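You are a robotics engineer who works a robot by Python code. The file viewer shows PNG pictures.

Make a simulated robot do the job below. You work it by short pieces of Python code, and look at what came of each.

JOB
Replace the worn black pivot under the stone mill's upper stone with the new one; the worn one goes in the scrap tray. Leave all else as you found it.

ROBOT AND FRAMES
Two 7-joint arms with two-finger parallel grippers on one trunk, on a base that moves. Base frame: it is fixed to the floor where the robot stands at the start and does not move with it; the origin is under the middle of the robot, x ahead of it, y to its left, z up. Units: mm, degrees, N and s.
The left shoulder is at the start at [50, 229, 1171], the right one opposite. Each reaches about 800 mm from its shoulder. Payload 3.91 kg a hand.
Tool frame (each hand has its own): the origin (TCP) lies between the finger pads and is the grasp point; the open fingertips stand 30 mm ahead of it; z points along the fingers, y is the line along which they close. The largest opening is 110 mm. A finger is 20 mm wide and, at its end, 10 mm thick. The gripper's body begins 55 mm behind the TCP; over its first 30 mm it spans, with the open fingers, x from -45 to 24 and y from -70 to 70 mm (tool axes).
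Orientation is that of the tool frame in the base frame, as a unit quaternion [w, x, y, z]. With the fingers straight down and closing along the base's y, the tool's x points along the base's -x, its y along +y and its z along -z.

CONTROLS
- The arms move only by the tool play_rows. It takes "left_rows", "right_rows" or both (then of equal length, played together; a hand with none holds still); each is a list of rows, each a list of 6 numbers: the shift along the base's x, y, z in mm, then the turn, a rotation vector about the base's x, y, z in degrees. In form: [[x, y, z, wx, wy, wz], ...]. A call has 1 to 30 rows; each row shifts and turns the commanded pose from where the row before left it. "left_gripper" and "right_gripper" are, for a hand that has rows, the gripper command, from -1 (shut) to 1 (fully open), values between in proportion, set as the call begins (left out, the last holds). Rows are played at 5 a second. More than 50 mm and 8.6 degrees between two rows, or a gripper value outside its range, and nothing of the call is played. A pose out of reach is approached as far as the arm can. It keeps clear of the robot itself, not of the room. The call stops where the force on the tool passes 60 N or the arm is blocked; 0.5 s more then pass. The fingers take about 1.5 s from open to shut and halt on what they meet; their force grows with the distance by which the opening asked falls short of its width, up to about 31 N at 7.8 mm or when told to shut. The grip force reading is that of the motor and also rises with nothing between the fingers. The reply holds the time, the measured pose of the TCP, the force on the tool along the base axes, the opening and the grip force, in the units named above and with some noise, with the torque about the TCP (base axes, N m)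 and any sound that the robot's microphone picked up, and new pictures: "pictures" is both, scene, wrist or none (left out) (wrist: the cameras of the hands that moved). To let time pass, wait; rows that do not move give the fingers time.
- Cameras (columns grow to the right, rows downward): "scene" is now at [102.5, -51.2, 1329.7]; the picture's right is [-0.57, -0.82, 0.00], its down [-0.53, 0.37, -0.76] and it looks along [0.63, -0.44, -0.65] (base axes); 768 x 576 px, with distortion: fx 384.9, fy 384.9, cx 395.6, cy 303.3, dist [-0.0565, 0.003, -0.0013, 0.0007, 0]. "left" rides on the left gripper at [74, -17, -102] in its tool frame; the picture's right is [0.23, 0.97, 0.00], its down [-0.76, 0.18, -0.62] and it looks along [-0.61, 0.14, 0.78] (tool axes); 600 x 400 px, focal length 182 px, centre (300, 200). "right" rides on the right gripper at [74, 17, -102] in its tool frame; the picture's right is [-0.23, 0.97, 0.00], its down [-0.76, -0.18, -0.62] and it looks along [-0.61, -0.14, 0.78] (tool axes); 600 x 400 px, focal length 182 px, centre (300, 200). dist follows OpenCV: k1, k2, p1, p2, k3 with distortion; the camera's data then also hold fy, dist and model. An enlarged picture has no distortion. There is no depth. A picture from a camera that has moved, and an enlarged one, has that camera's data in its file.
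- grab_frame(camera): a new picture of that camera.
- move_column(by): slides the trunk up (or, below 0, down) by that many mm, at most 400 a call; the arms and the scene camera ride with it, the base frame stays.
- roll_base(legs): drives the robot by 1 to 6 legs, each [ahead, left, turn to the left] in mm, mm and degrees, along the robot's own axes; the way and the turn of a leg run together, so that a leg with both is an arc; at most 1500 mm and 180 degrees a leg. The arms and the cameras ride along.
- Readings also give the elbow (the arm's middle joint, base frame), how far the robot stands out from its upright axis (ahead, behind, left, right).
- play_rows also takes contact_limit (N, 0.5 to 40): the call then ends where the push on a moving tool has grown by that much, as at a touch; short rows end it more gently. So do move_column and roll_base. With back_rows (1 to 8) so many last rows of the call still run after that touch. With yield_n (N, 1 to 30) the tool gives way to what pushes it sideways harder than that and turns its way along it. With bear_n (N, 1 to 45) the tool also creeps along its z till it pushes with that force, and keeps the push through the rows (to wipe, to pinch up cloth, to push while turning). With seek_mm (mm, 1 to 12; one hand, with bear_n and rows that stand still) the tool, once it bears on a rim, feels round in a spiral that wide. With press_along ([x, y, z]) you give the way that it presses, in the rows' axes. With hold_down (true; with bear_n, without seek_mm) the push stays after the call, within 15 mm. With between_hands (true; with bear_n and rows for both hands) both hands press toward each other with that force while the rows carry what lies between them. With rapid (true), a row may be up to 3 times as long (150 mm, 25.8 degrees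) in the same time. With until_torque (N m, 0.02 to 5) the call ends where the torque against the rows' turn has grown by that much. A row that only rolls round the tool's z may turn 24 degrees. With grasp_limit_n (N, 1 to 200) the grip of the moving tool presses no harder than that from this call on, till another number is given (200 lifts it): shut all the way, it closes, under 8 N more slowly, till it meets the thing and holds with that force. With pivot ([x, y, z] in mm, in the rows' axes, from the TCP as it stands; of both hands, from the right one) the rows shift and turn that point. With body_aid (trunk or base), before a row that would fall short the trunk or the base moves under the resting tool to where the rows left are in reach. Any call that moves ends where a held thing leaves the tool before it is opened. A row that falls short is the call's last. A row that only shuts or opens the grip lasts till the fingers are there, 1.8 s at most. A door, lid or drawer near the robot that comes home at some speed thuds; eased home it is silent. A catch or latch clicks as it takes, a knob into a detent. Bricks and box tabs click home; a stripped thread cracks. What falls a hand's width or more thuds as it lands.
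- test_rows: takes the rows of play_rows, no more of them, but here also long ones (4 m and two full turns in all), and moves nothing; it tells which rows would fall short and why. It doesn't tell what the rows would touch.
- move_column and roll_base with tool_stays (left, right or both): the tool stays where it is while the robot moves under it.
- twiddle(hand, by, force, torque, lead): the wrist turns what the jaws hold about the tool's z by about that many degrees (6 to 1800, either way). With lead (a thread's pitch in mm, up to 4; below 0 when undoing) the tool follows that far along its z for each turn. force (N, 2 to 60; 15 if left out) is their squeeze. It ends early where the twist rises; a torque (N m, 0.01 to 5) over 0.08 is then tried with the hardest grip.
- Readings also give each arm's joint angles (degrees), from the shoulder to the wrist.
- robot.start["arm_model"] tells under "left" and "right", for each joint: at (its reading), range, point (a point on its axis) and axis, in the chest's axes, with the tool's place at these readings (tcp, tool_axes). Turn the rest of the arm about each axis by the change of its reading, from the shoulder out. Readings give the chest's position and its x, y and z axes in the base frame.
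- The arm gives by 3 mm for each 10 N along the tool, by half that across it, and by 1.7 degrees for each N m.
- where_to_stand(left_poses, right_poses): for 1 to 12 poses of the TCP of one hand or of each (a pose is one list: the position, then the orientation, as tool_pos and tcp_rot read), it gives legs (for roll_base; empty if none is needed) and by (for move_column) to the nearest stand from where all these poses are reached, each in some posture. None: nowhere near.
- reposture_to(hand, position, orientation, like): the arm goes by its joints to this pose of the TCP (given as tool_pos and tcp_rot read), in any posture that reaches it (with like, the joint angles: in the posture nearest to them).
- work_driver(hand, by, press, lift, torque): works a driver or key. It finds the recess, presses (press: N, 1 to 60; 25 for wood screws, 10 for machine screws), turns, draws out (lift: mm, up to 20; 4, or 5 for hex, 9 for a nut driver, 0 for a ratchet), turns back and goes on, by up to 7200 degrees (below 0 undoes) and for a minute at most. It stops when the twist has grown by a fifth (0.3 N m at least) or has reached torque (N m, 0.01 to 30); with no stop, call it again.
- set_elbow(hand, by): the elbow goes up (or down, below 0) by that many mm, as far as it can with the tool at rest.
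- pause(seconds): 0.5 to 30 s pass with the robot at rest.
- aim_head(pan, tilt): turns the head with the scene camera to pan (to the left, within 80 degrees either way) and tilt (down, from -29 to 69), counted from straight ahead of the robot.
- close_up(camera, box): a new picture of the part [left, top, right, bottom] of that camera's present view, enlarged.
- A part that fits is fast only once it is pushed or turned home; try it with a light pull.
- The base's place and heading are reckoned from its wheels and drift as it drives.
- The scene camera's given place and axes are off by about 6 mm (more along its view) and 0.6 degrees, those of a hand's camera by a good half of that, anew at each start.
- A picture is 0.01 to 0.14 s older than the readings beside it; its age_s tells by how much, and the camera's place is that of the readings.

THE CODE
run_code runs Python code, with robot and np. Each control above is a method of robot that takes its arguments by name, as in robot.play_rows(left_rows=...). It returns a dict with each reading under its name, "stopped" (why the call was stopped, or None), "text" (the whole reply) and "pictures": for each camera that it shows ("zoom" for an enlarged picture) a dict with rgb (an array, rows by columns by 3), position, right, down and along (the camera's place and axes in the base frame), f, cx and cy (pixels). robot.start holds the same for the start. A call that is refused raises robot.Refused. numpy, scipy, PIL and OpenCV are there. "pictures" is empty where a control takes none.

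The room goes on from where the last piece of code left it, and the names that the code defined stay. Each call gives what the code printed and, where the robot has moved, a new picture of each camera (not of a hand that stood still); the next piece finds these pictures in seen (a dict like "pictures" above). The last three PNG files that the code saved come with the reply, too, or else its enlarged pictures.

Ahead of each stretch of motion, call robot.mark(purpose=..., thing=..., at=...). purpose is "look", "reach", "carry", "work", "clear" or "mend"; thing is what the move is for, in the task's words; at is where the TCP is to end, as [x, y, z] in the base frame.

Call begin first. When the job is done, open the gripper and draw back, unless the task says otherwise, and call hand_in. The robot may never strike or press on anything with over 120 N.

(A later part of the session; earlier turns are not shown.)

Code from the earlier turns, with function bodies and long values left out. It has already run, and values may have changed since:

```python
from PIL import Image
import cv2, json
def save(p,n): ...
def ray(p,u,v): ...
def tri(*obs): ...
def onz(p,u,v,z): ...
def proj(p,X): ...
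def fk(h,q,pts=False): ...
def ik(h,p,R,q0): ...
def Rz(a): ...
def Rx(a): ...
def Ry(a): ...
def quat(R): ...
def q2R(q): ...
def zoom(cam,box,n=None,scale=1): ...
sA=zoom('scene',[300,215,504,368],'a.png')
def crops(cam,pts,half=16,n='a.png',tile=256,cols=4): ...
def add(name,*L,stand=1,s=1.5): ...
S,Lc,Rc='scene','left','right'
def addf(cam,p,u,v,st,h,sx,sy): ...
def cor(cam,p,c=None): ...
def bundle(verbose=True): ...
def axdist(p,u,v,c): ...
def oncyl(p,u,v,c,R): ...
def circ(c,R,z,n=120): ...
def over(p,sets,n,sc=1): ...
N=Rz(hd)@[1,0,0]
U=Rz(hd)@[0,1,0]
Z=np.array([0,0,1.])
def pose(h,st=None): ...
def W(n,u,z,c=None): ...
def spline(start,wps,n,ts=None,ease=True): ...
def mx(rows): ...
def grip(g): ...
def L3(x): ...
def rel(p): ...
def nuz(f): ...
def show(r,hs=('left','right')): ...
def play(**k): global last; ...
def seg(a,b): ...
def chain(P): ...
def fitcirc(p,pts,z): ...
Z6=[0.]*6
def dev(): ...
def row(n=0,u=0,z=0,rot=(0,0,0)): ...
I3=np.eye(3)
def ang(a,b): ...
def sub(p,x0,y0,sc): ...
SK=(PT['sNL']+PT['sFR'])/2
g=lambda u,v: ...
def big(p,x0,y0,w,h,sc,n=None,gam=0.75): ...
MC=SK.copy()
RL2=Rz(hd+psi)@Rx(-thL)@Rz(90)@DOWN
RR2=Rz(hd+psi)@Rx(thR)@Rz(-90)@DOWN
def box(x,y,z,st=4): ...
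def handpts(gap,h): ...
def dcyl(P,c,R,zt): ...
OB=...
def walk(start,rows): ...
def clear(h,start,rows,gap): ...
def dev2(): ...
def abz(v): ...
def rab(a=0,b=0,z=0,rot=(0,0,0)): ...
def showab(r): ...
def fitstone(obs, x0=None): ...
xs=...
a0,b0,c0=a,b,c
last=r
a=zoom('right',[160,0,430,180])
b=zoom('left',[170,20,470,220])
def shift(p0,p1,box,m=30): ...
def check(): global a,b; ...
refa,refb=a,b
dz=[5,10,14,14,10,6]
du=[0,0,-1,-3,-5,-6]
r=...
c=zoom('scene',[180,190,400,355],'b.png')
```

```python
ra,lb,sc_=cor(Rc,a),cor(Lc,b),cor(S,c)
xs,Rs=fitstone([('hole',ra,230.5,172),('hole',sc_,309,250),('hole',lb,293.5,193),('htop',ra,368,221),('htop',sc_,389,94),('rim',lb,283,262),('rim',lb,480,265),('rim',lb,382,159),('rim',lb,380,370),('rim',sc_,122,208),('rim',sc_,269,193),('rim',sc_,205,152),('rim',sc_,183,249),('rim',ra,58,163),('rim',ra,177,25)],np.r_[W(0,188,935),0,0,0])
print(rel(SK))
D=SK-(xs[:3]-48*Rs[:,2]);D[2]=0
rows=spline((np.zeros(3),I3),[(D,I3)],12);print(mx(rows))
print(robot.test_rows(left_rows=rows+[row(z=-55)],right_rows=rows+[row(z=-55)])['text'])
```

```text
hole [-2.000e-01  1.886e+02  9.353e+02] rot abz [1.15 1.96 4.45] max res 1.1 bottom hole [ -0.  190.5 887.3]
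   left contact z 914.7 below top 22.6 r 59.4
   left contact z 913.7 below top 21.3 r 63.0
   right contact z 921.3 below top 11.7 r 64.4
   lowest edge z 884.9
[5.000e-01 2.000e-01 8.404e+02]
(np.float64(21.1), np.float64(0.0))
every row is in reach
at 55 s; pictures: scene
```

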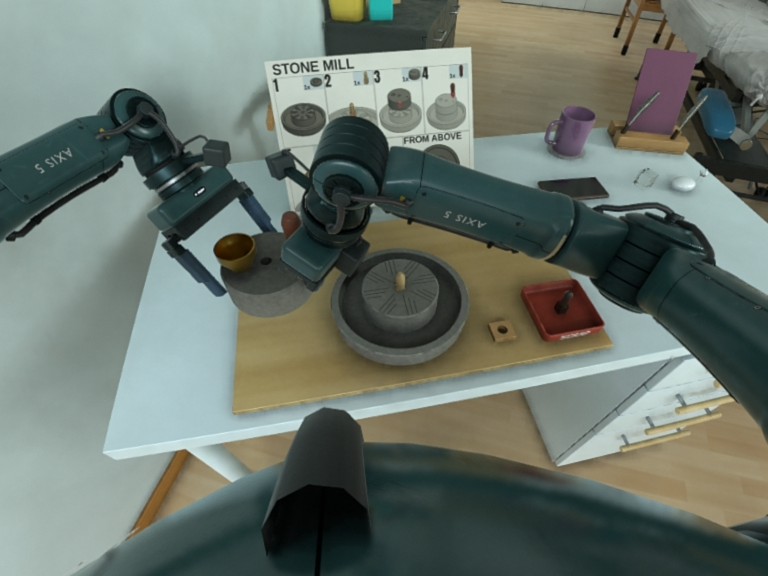

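```python
refa,refb=a,b
for i,d in zip((-3,-2,-1),(1.5,2.5,3)): rows[i][2]-=d
r=play(left_rows=rows,right_rows=rows,between_hands=True,bear_n=41);showab(r);check();st21=r
c=zoom('scene',[300,195,504,348],'b.png')
```

```text
t 57.4 stopped: None
  left nuz [ 33.4  36.6 927.1] F [ 15.53  25.94 -14.2 ] T [ 0.8  -0.57 -0.33] gap 110.3 gf 0.2 q [79.6, -3.5, -84.7, 34.2, -68.5, 85.8, -92.5]
  right nuz [-44.7 -72.2 939.6] F [-15.04 -25.47  -1.9 ] T [-0.65  0.39  0.  ] gap 0.0 gf 24.3 q [55.7, 49.4, -58.2, 113.1, -110.5, 79.8, 4.2]
  > left joints allow a turn about the tool's z of: [80.0, -270.0]
  > right joints allow a turn about the tool's z of: [190.0, -180.0]
left F [ 30.    -3.73 -14.2 ] T [ 0.04  0.98 -0.33]
right F [-29.34   3.83  -1.9 ] T [-0.1  -0.75  0.  ]
dev [array([0.37, 2.7 , 0.41]), array([-0.33, -2.77, -0.78])]
shifts px [(6, 4, 0.92), (0, 2, 0.96), (-2, -4, 0.9)]
at 57 s; pictures: scene, right, left, a.png, b.png
```

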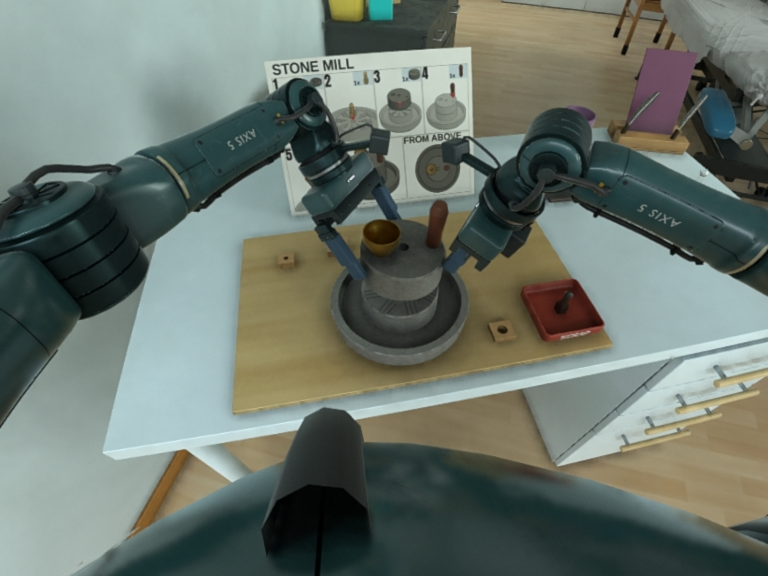

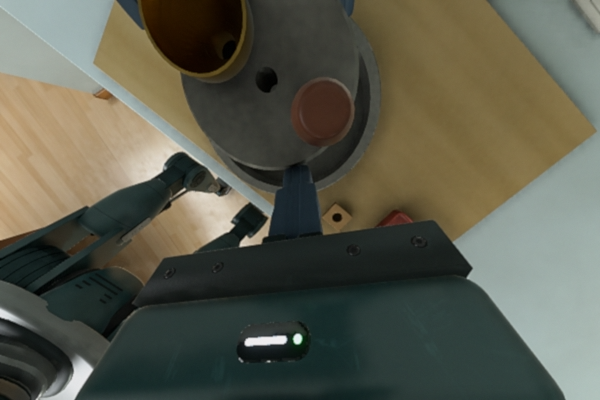

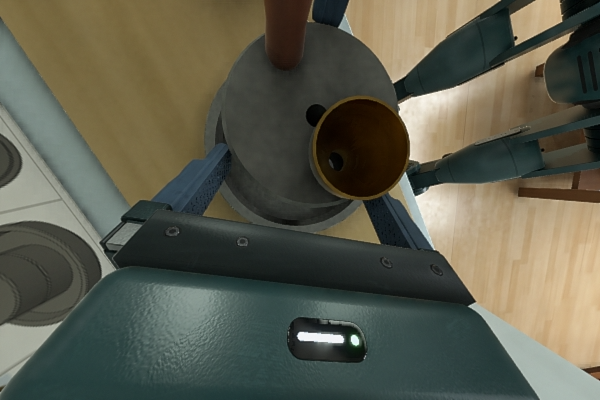

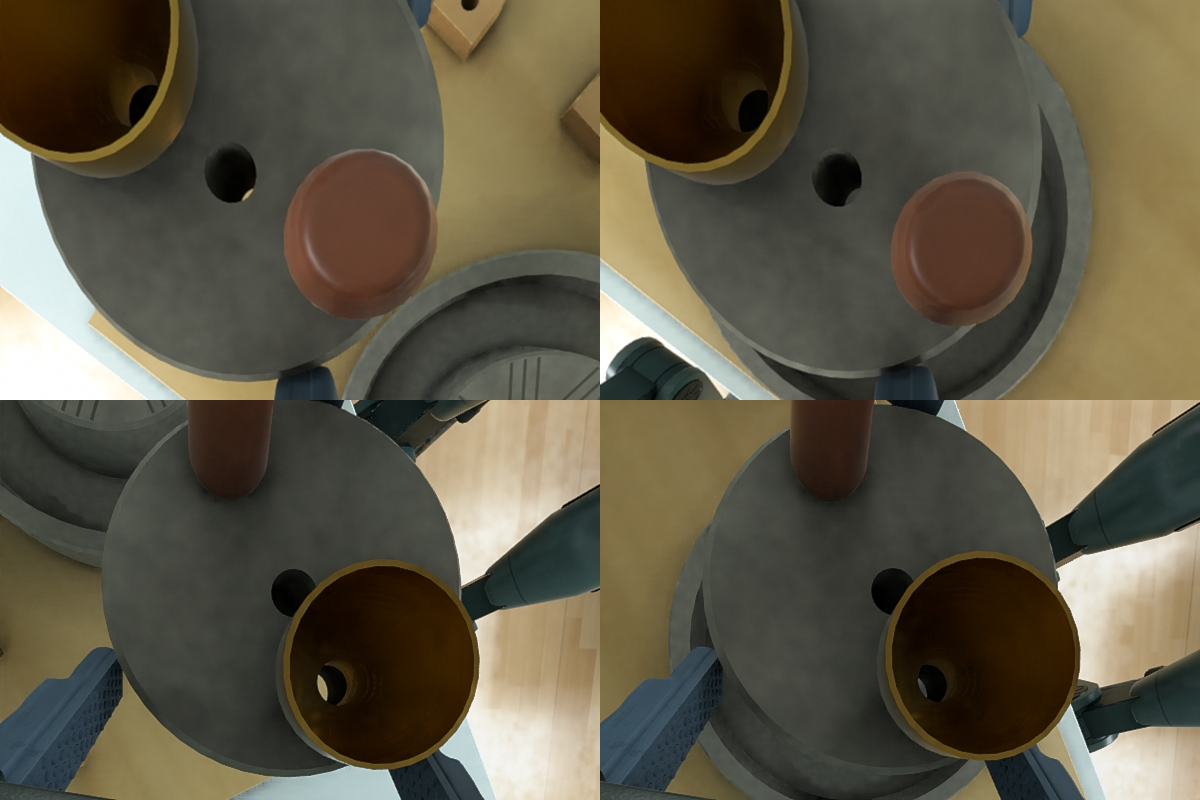

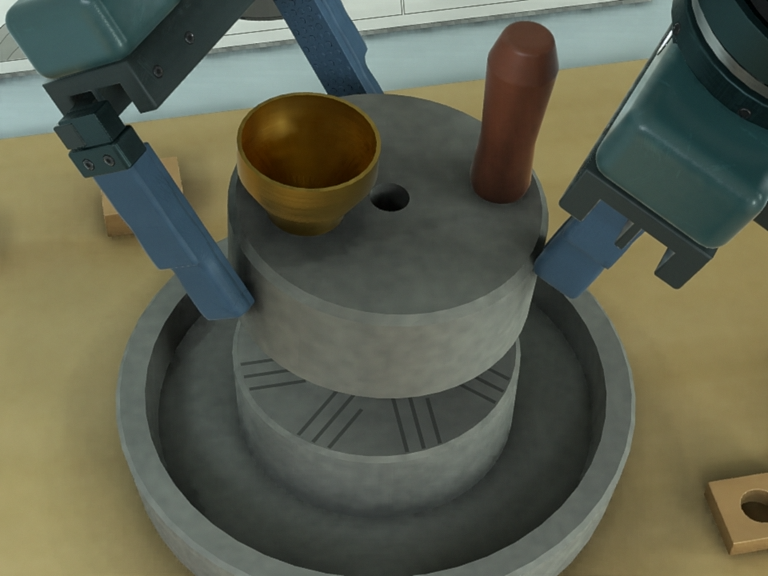

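```python
ra,lb,sc_=cor(Rc,a),cor(Lc,b),cor(S,c)
xs,Rs=fitstone([('hole',ra,236.5,177.5),('hole',sc_,390,197.5),('hole',lb,292.5,191),('htop',ra,368,244),('htop',sc_,528,37),('rim',lb,286,250),('rim',lb,481,255),('rim',lb,382,150),('rim',lb,384,361),('rim',sc_,237,141),('rim',sc_,381,140),('rim',sc_,306,92),('rim',sc_,310,191),('rim',ra,72,171),('rim',ra,192,30)],np.r_[W(0,0,927),0,0,0])
Bm=np.stack([N,U,Z],1)
def scirc(R,z,n=90): t=np.linspace(0,2*np.pi,n);return np.stack([R*np.cos(t),R*np.sin(t),np.full(n,z)],1)@Rs.T+xs[:3]
over(sc_,[scirc(60,0),scirc(62,-46),circ(SK,60,840.4)],'a.png',2)
print(last['text'][-330:])
```

```text
hole [ 2.000e-01 -4.000e+00  9.267e+02] rot abz [0.09 3.3  2.45] max res 1.5 bottom hole [  1.8  -1.8 878.7]
   left contact z 908.3 below top 20.1 r 60.4
   left contact z 907.6 below top 20.6 r 63.0
   right contact z 916.5 below top 6.6 r 62.0
   lowest edge z 875.3
n about the tool's z of: [190.0, -180.0]
trunk travel left (down, up): [-392.0, 111.0]
robot x, y, heading: [157.8, -21.7, -16.8]
stands out: [658.0, 295.0, 295.0, 525.0]
chest position: [161.1, -22.6, 1172.1]
chest axes: [[0.9566, -0.2913, -0.0012], [0.2913, 0.9566, 0.0003], [0.0011, -0.0006, 1.0]]
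head pan, tilt: [-10.1, 52.0]
at 57 s; pictures: a.png
```

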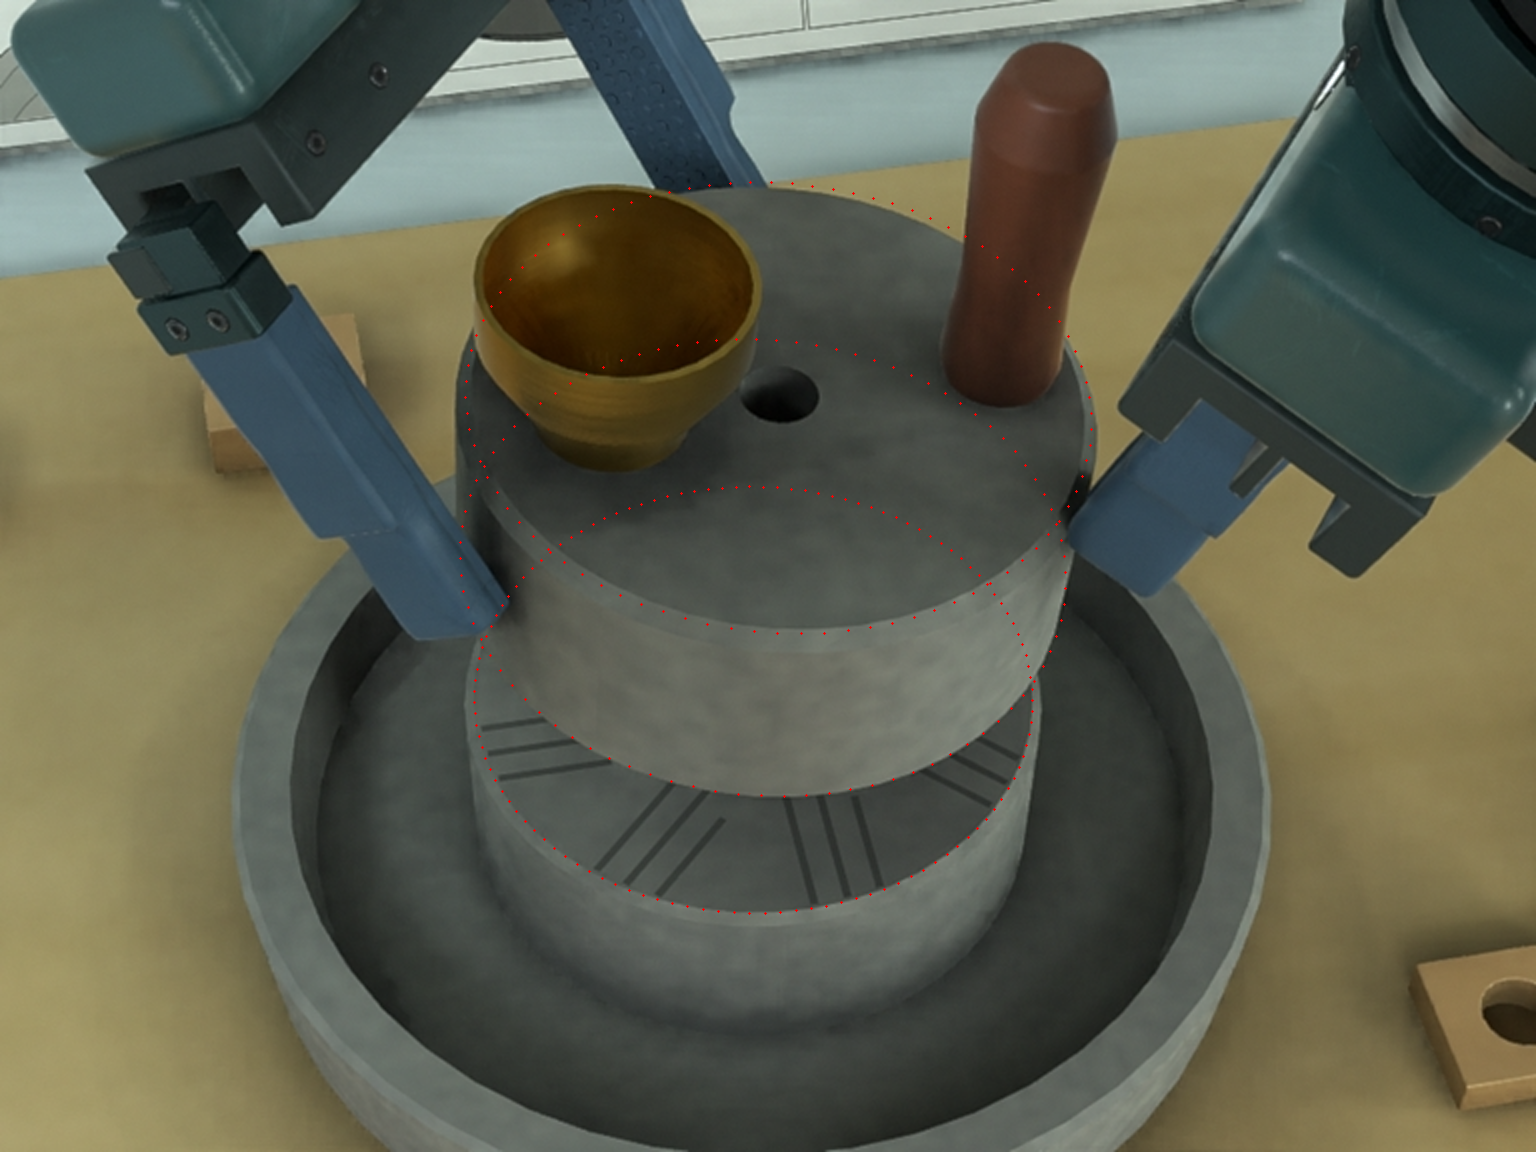

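```python
refa,refb=a,b
robot.mark(purpose='carry',thing='upper stone',at=L3(W(-45,-69.5,903)))
lr=[row(-0.5,1.6,-3.5),row(-0.2,1.0,-4),row(z=-4),row(z=-4),row(z=-4),row(z=-3)]
rr=[row(-0.5,1.6,-2),row(-0.2,1.0,-2.5),row(z=-4),row(z=-4),row(z=-4),row(z=-3)]
r=play(left_rows=lr,right_rows=rr,between_hands=True,bear_n=41);showab(r);check();st22=r
c=zoom('scene',[300,195,504,348],'b.png')
```

```text
t 59.0 stopped: None
  left nuz [ 33.8  40.9 902.5] F [ 21.49  32.13 -16.2 ] T [ 0.91 -0.69 -0.19] gap 110.3 gf 0.6 q [77.7, -3.1, -85.6, 34.4, -69.7, 83.6, -92.7]
  right nuz [-43.1 -69.1 921.2] F [-21.63 -31.66   1.2 ] T [-0.78  0.51  0.02] gap 0.0 gf 23.7 q [54.3, 48.3, -59.7, 111.6, -112.6, 78.5, 4.0]
  > left joints allow a turn about the tool's z of: [80.0, -270.0]
  > right joints allow a turn about the tool's z of: [200.0, -180.0]
left F [ 38.55  -2.85 -16.2 ] T [ 0.02  1.14 -0.19]
right F [-38.26   2.44   1.2 ] T [-0.08 -0.93  0.02]
dev [array([0.45, 3.72, 1.34]), array([-0.23, -3.47, -0.8 ])]
shifts px [(-3, 1, 0.95), (0, -1, 0.97), (4, 6, 0.77)]
at 59 s; pictures: scene, right, left, a.png, b.png
```

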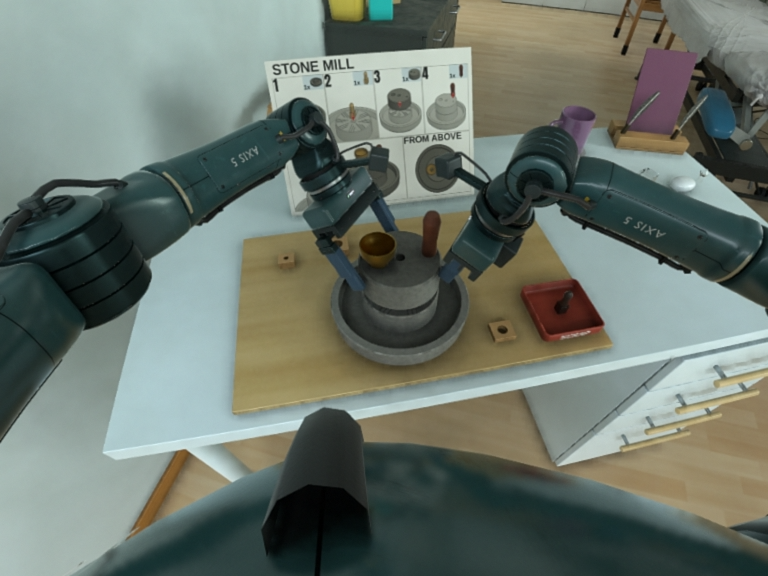

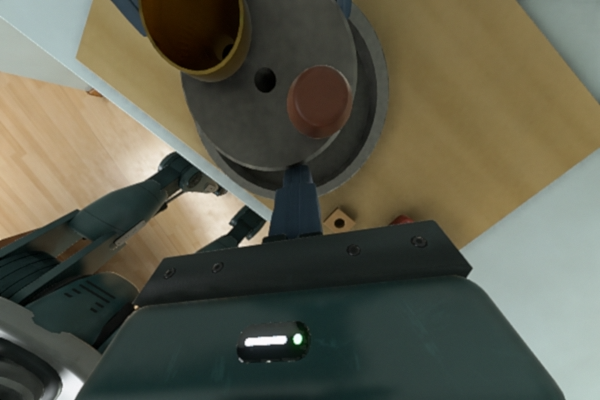

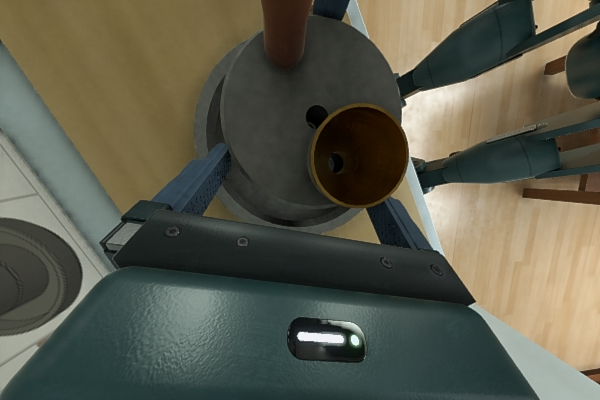

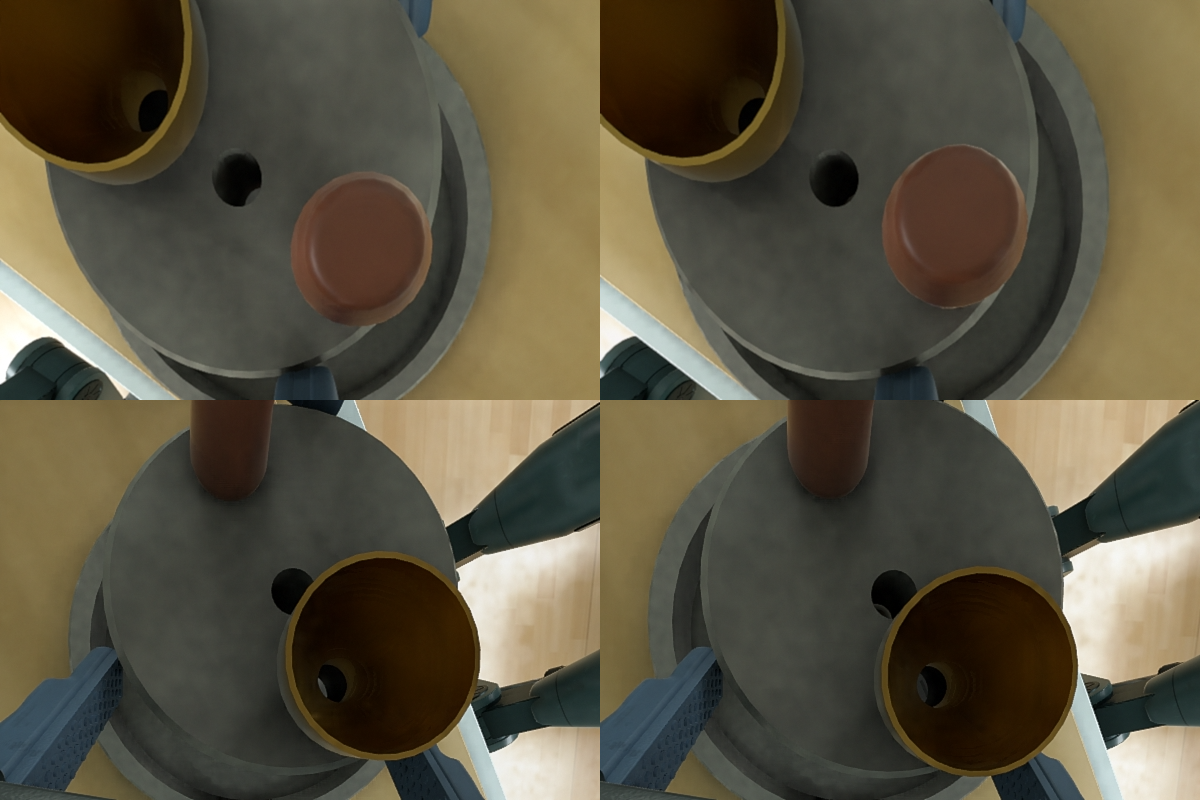

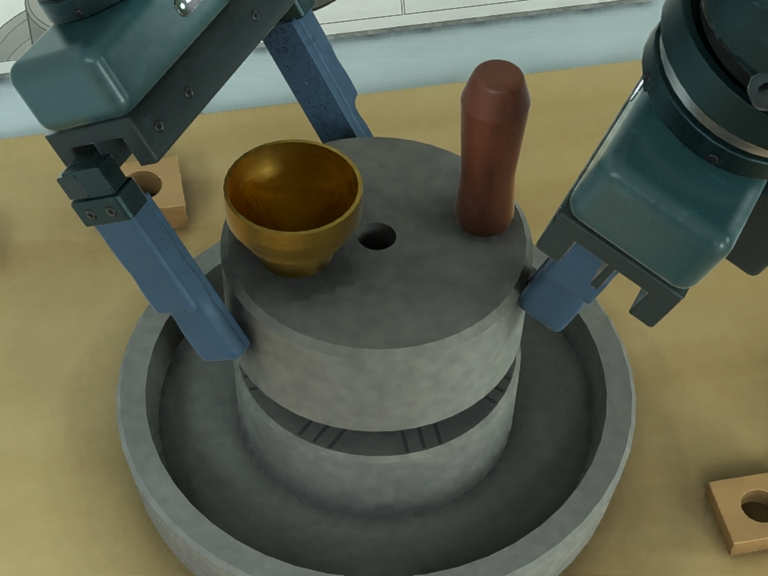

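```python
refa,refb=a,b
lr=[row(-0.4,-0.3,-3),row(-0.3,0,-4),row(z=-4),row(z=-3),row(z=-2),row(z=-3),row(z=-3),row(z=-2),Z6]
rr=[row(-0.4,-0.3,-3.3),row(-0.3,0,-4),row(z=-4),row(z=-3),row(z=-1.5),Z6,Z6,Z6,Z6]
r=play(left_rows=lr,right_rows=rr,between_hands=True,bear_n=39);showab(r);check();st23=r
c=zoom('scene',[300,195,504,348],'b.png')
```

```text
t 61.0 stopped: None
  left nuz [ 31.1  39.5 885.7] F [19.12 37.16 -1.  ] T [ 0.62 -0.6  -0.33] gap 110.3 gf 0.7 q [76.1, -4.4, -85.7, 31.5, -69.8, 82.7, -95.7]
  right nuz [-44.8 -68.5 903.9] F [-20.43 -32.86   0.5 ] T [-0.81  0.5  -0.04] gap 0.0 gf 23.8 q [52.5, 48.2, -60.6, 110.9, -114.4, 76.6, 3.5]
  > left joints allow a turn about the tool's z of: [70.0, -270.0]
  > right joints allow a turn about the tool's z of: [210.0, -180.0]
left F [41.06 -7.81 -1.  ] T [-0.09  0.86 -0.33]
right F [-38.47   4.13   0.5 ] T [-0.11 -0.94 -0.04]
dev [array([-0.25,  3.19,  0.95]), array([-0.37, -3.4 , -0.83])]
shifts px [(0, -1, 0.97), (0, 0, 0.99), (0, -1, 0.93)]
at 61 s; pictures: scene, right, left, a.png, b.png
```

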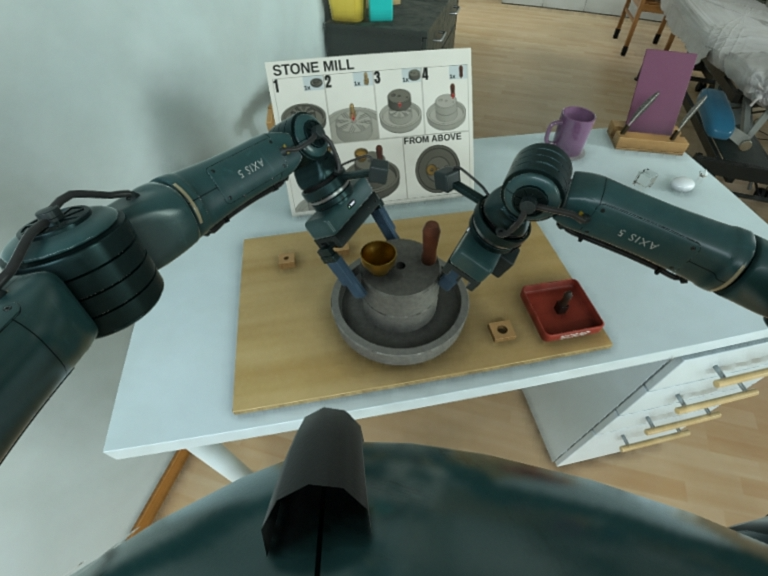

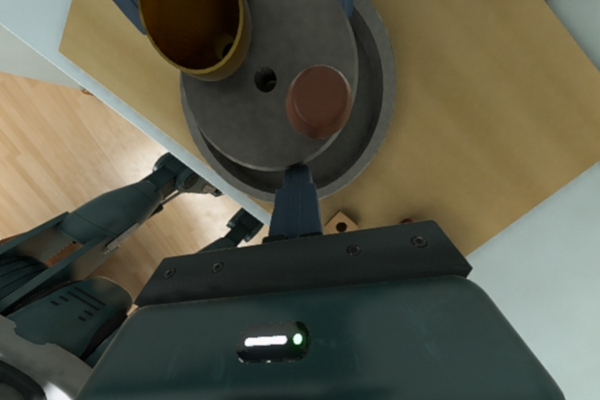

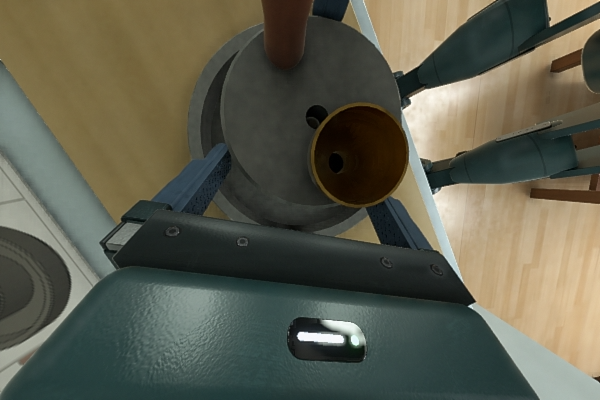

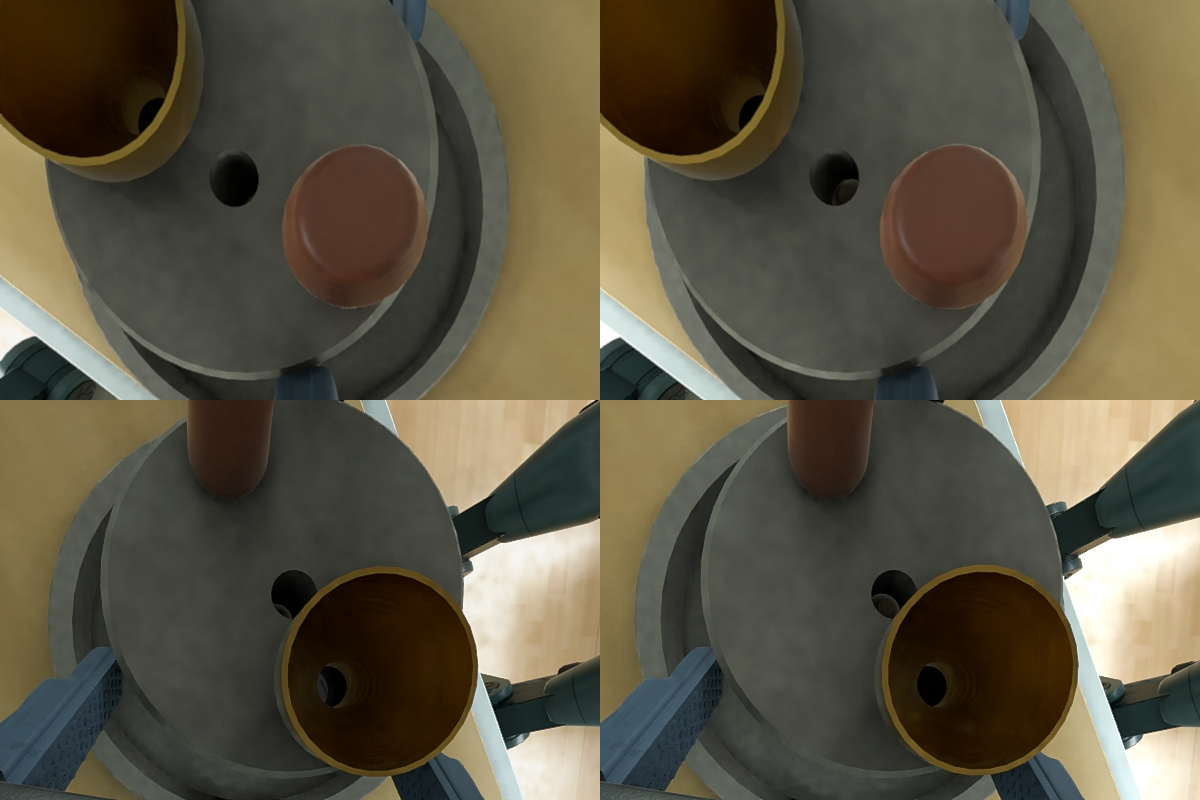

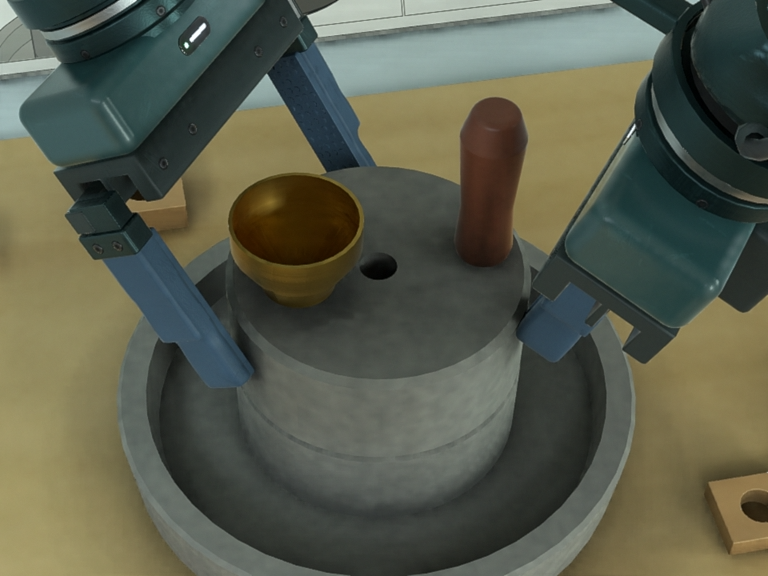

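```python
robot.mark(purpose='clear',thing='upper stone',at=L3(W(-110,-190,1030)))
da=[5,7,8,8,7]
r=play(left_rows=[rab(a=d,b=-0.12*d) for d in da],right_rows=[rab(a=-d) for d in da]);showab(r)
if r['stopped'] is None and max(np.linalg.norm(r['left_wrist_force']),np.linalg.norm(r['right_wrist_force']))<3:
    OB.update({'stone':(MC,62,888.5),'hopper':(W(-1.5,32,0),26.5,923),'handle':(W(2,-44,0),13,960)})
    pl,pr=pose('left'),pose('right')
    lr=spline(pl,[(pl[0]+U*40+Z*55-N*3,RL2),(pl[0]+U*130+Z*140-N*60,RL2)],8)
    rr=spline(pr,[(W(-110,-190,1030),RR2)],8)
    cl,cr=clear('left',pl,lr,110),clear('right',pr,rr,0);print(cl,cr,mx(lr),mx(rr))
    t=robot.test_rows(left_rows=lr,right_rows=rr)['text'];print(t)
    if min(min(cl.values()),min(cr.values()))>2 and 'every row' in t:
        r=play(left_rows=lr,right_rows=rr,right_gripper=1)
fin=zoom('scene',[300,215,504,368]);Image.fromarray(np.hstack([sA['rgb'],fin['rgb']])).save('a.png')
t=zoom('scene',[470,255,630,375],'b.png')
```

```text
t 62.4 stopped: None
  left nuz [ 36.8  47.7 888.9] F [-0.31  0.32 -0.8 ] T [ 0.01 -0.01 -0.03] gap 110.0 gf 0.1 q [75.7, -6.0, -84.1, 24.6, -67.7, 85.6, -101.4]
  right nuz [-59.7 -82.  906.2] F [-0.1  -0.03 -0.6 ] T [ 0.01 -0.02  0.04] gap 0.0 gf 24.1 q [49.4, 53.7, -58.8, 115.6, -113.1, 71.9, 2.4]
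  > left joints allow a turn about the tool's z of: [70.0, -270.0]
  > right joints allow a turn about the tool's z of: [200.0, -180.0]
left F [ 0.07 -0.44 -0.8 ] T [ 0.    0.01 -0.03]
right F [-0.08 -0.06 -0.6 ] T [-0.01  0.02  0.04]
dev [array([-0.35, -0.04,  0.17]), array([-0.22, -0.12, -0.1 ])]
{'basin': 50.5, 'lower': 25.8, 'pin': 57.7, 'stone': 2.6, 'hopper': 11.5, 'handle': 62.0} {'basin': 65.7, 'lower': 49.8, 'pin': 77.2, 'stone': 20.9, 'hopper': 81.3, 'handle': 38.1} (np.float64(33.3), np.float64(0.2)) (np.float64(28.3), np.float64(0.0))
every row is in reach
t 64.5 stopped: None
  left nuz [ -20.8  180.5 1026.2] F [-0.53  0.36  0.2 ] T [ 0.05 -0.    0.02] gap 110.0 gf 0.1 q [84.0, 30.4, -78.4, 76.2, -62.2, 91.7, -80.2]
  right nuz [-110.6 -188.9 1031.3] F [ 0.17 -0.89 -0.3 ] T [0.05 0.05 0.02] gap 110.1 gf 0.1 q [54.3, 79.1, -44.7, 124.6, -85.7, 77.2, -8.9]
  > left joints allow a turn about the tool's z of: [90.0, -280.0]
  > right joints allow a turn about the tool's z of: [180.0, -160.0]
at 64 s; pictures: scene, right, left, a.png, b.png
```

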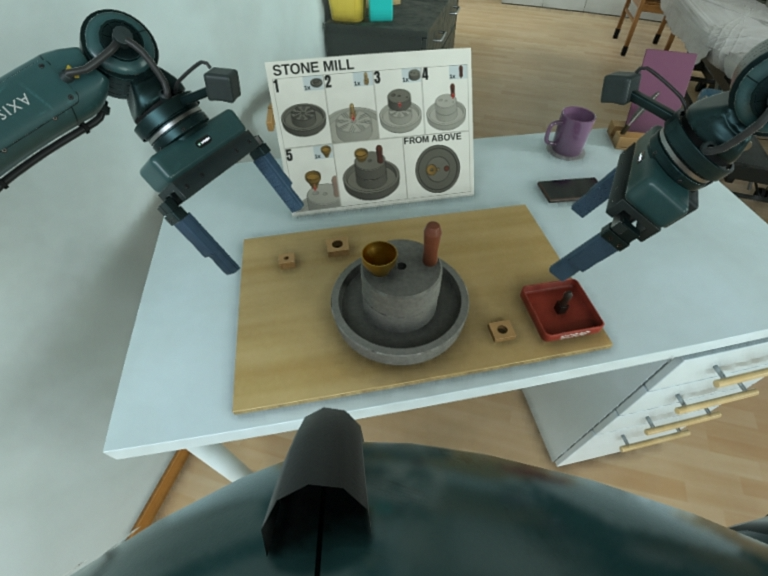

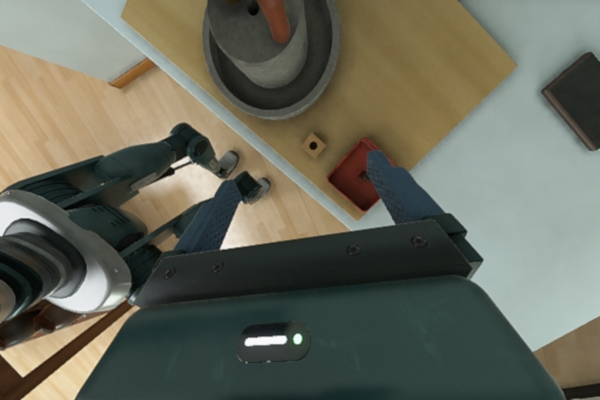

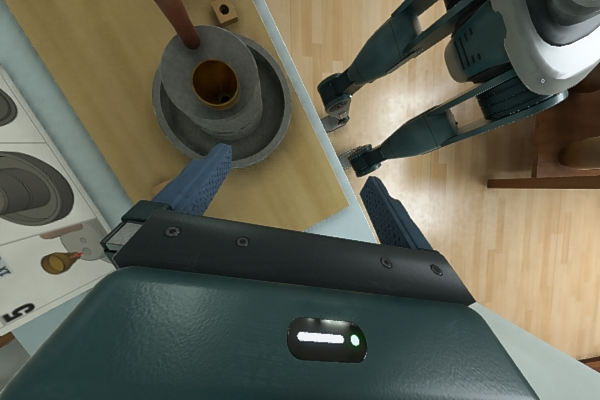

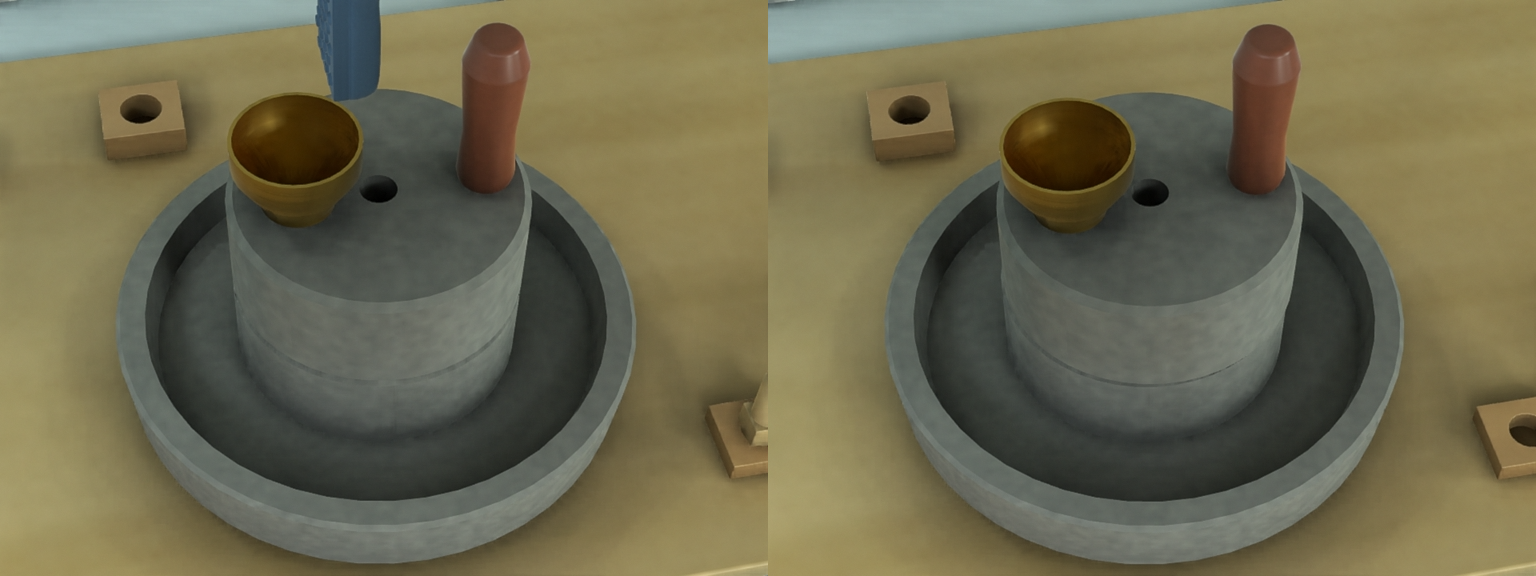

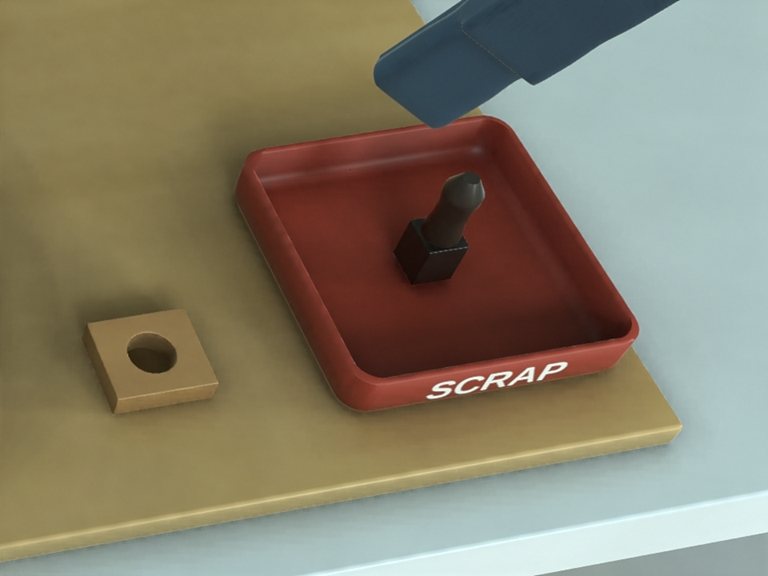

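```python
f1=zoom('scene',[336,245,464,341]);f1b=big(f1,100,60,580,480,2,'a.png',0.85)
f2=zoom('scene',[336,205,464,301],'b.png')
f3=zoom('right',[190,0,370,120]);f4=zoom('left',[130,20,330,153]);Image.fromarray(np.hstack([f3['rgb'],f4['rgb']])).save('c.png')
```

```text
at 64 s; pictures: a.png, b.png, c.png
```

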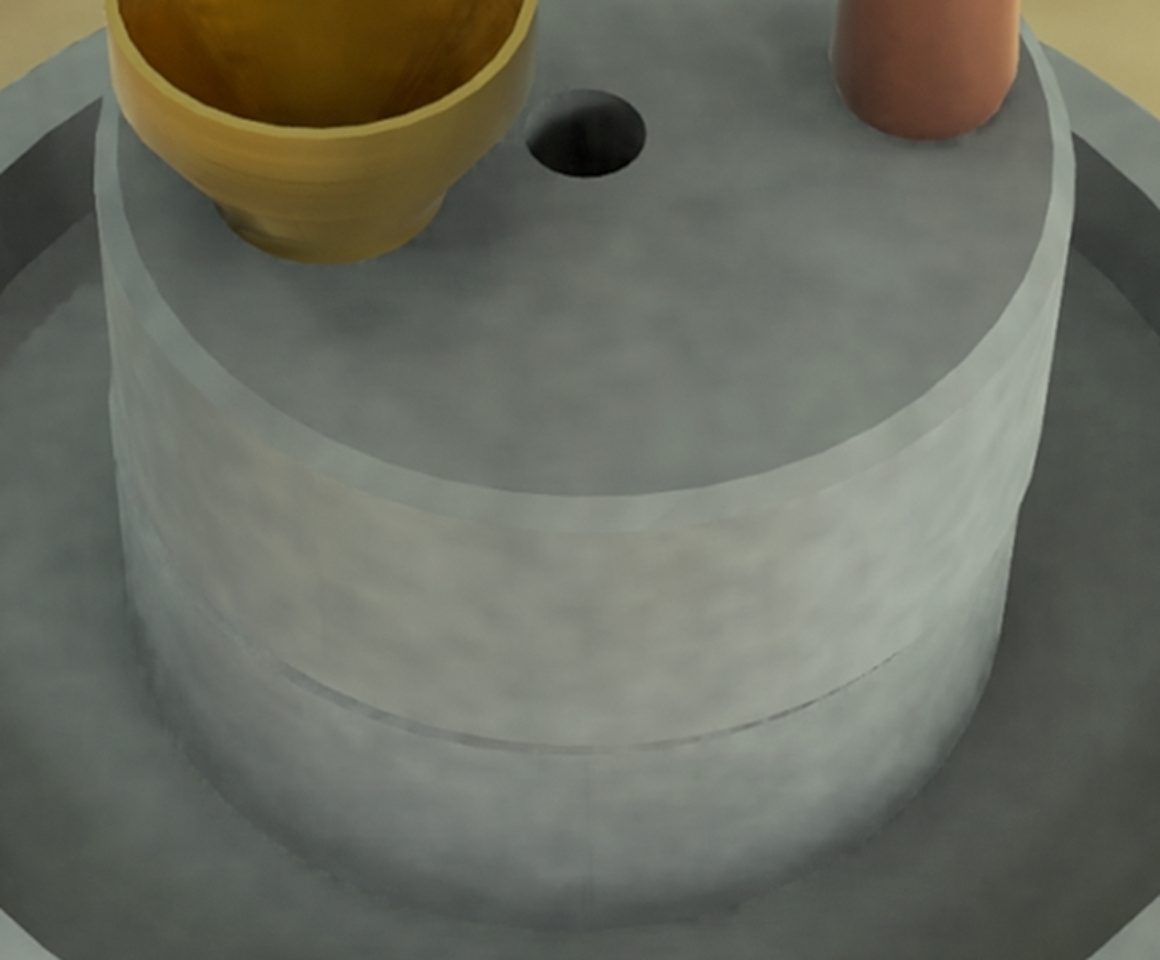

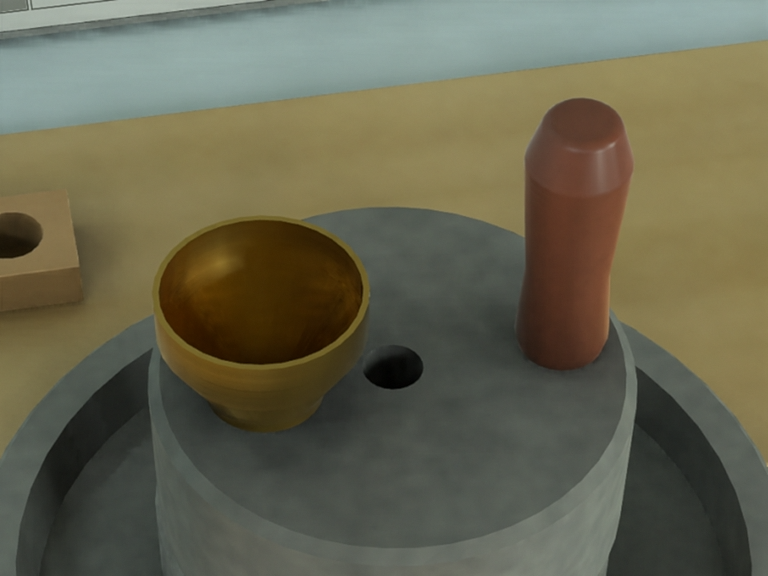

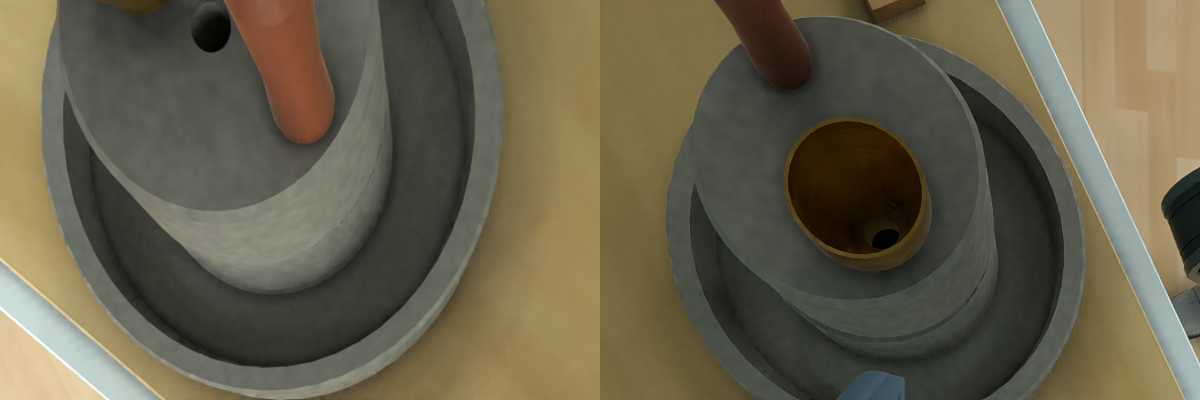

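Request:
hand_in()

```text
Handed in.
```

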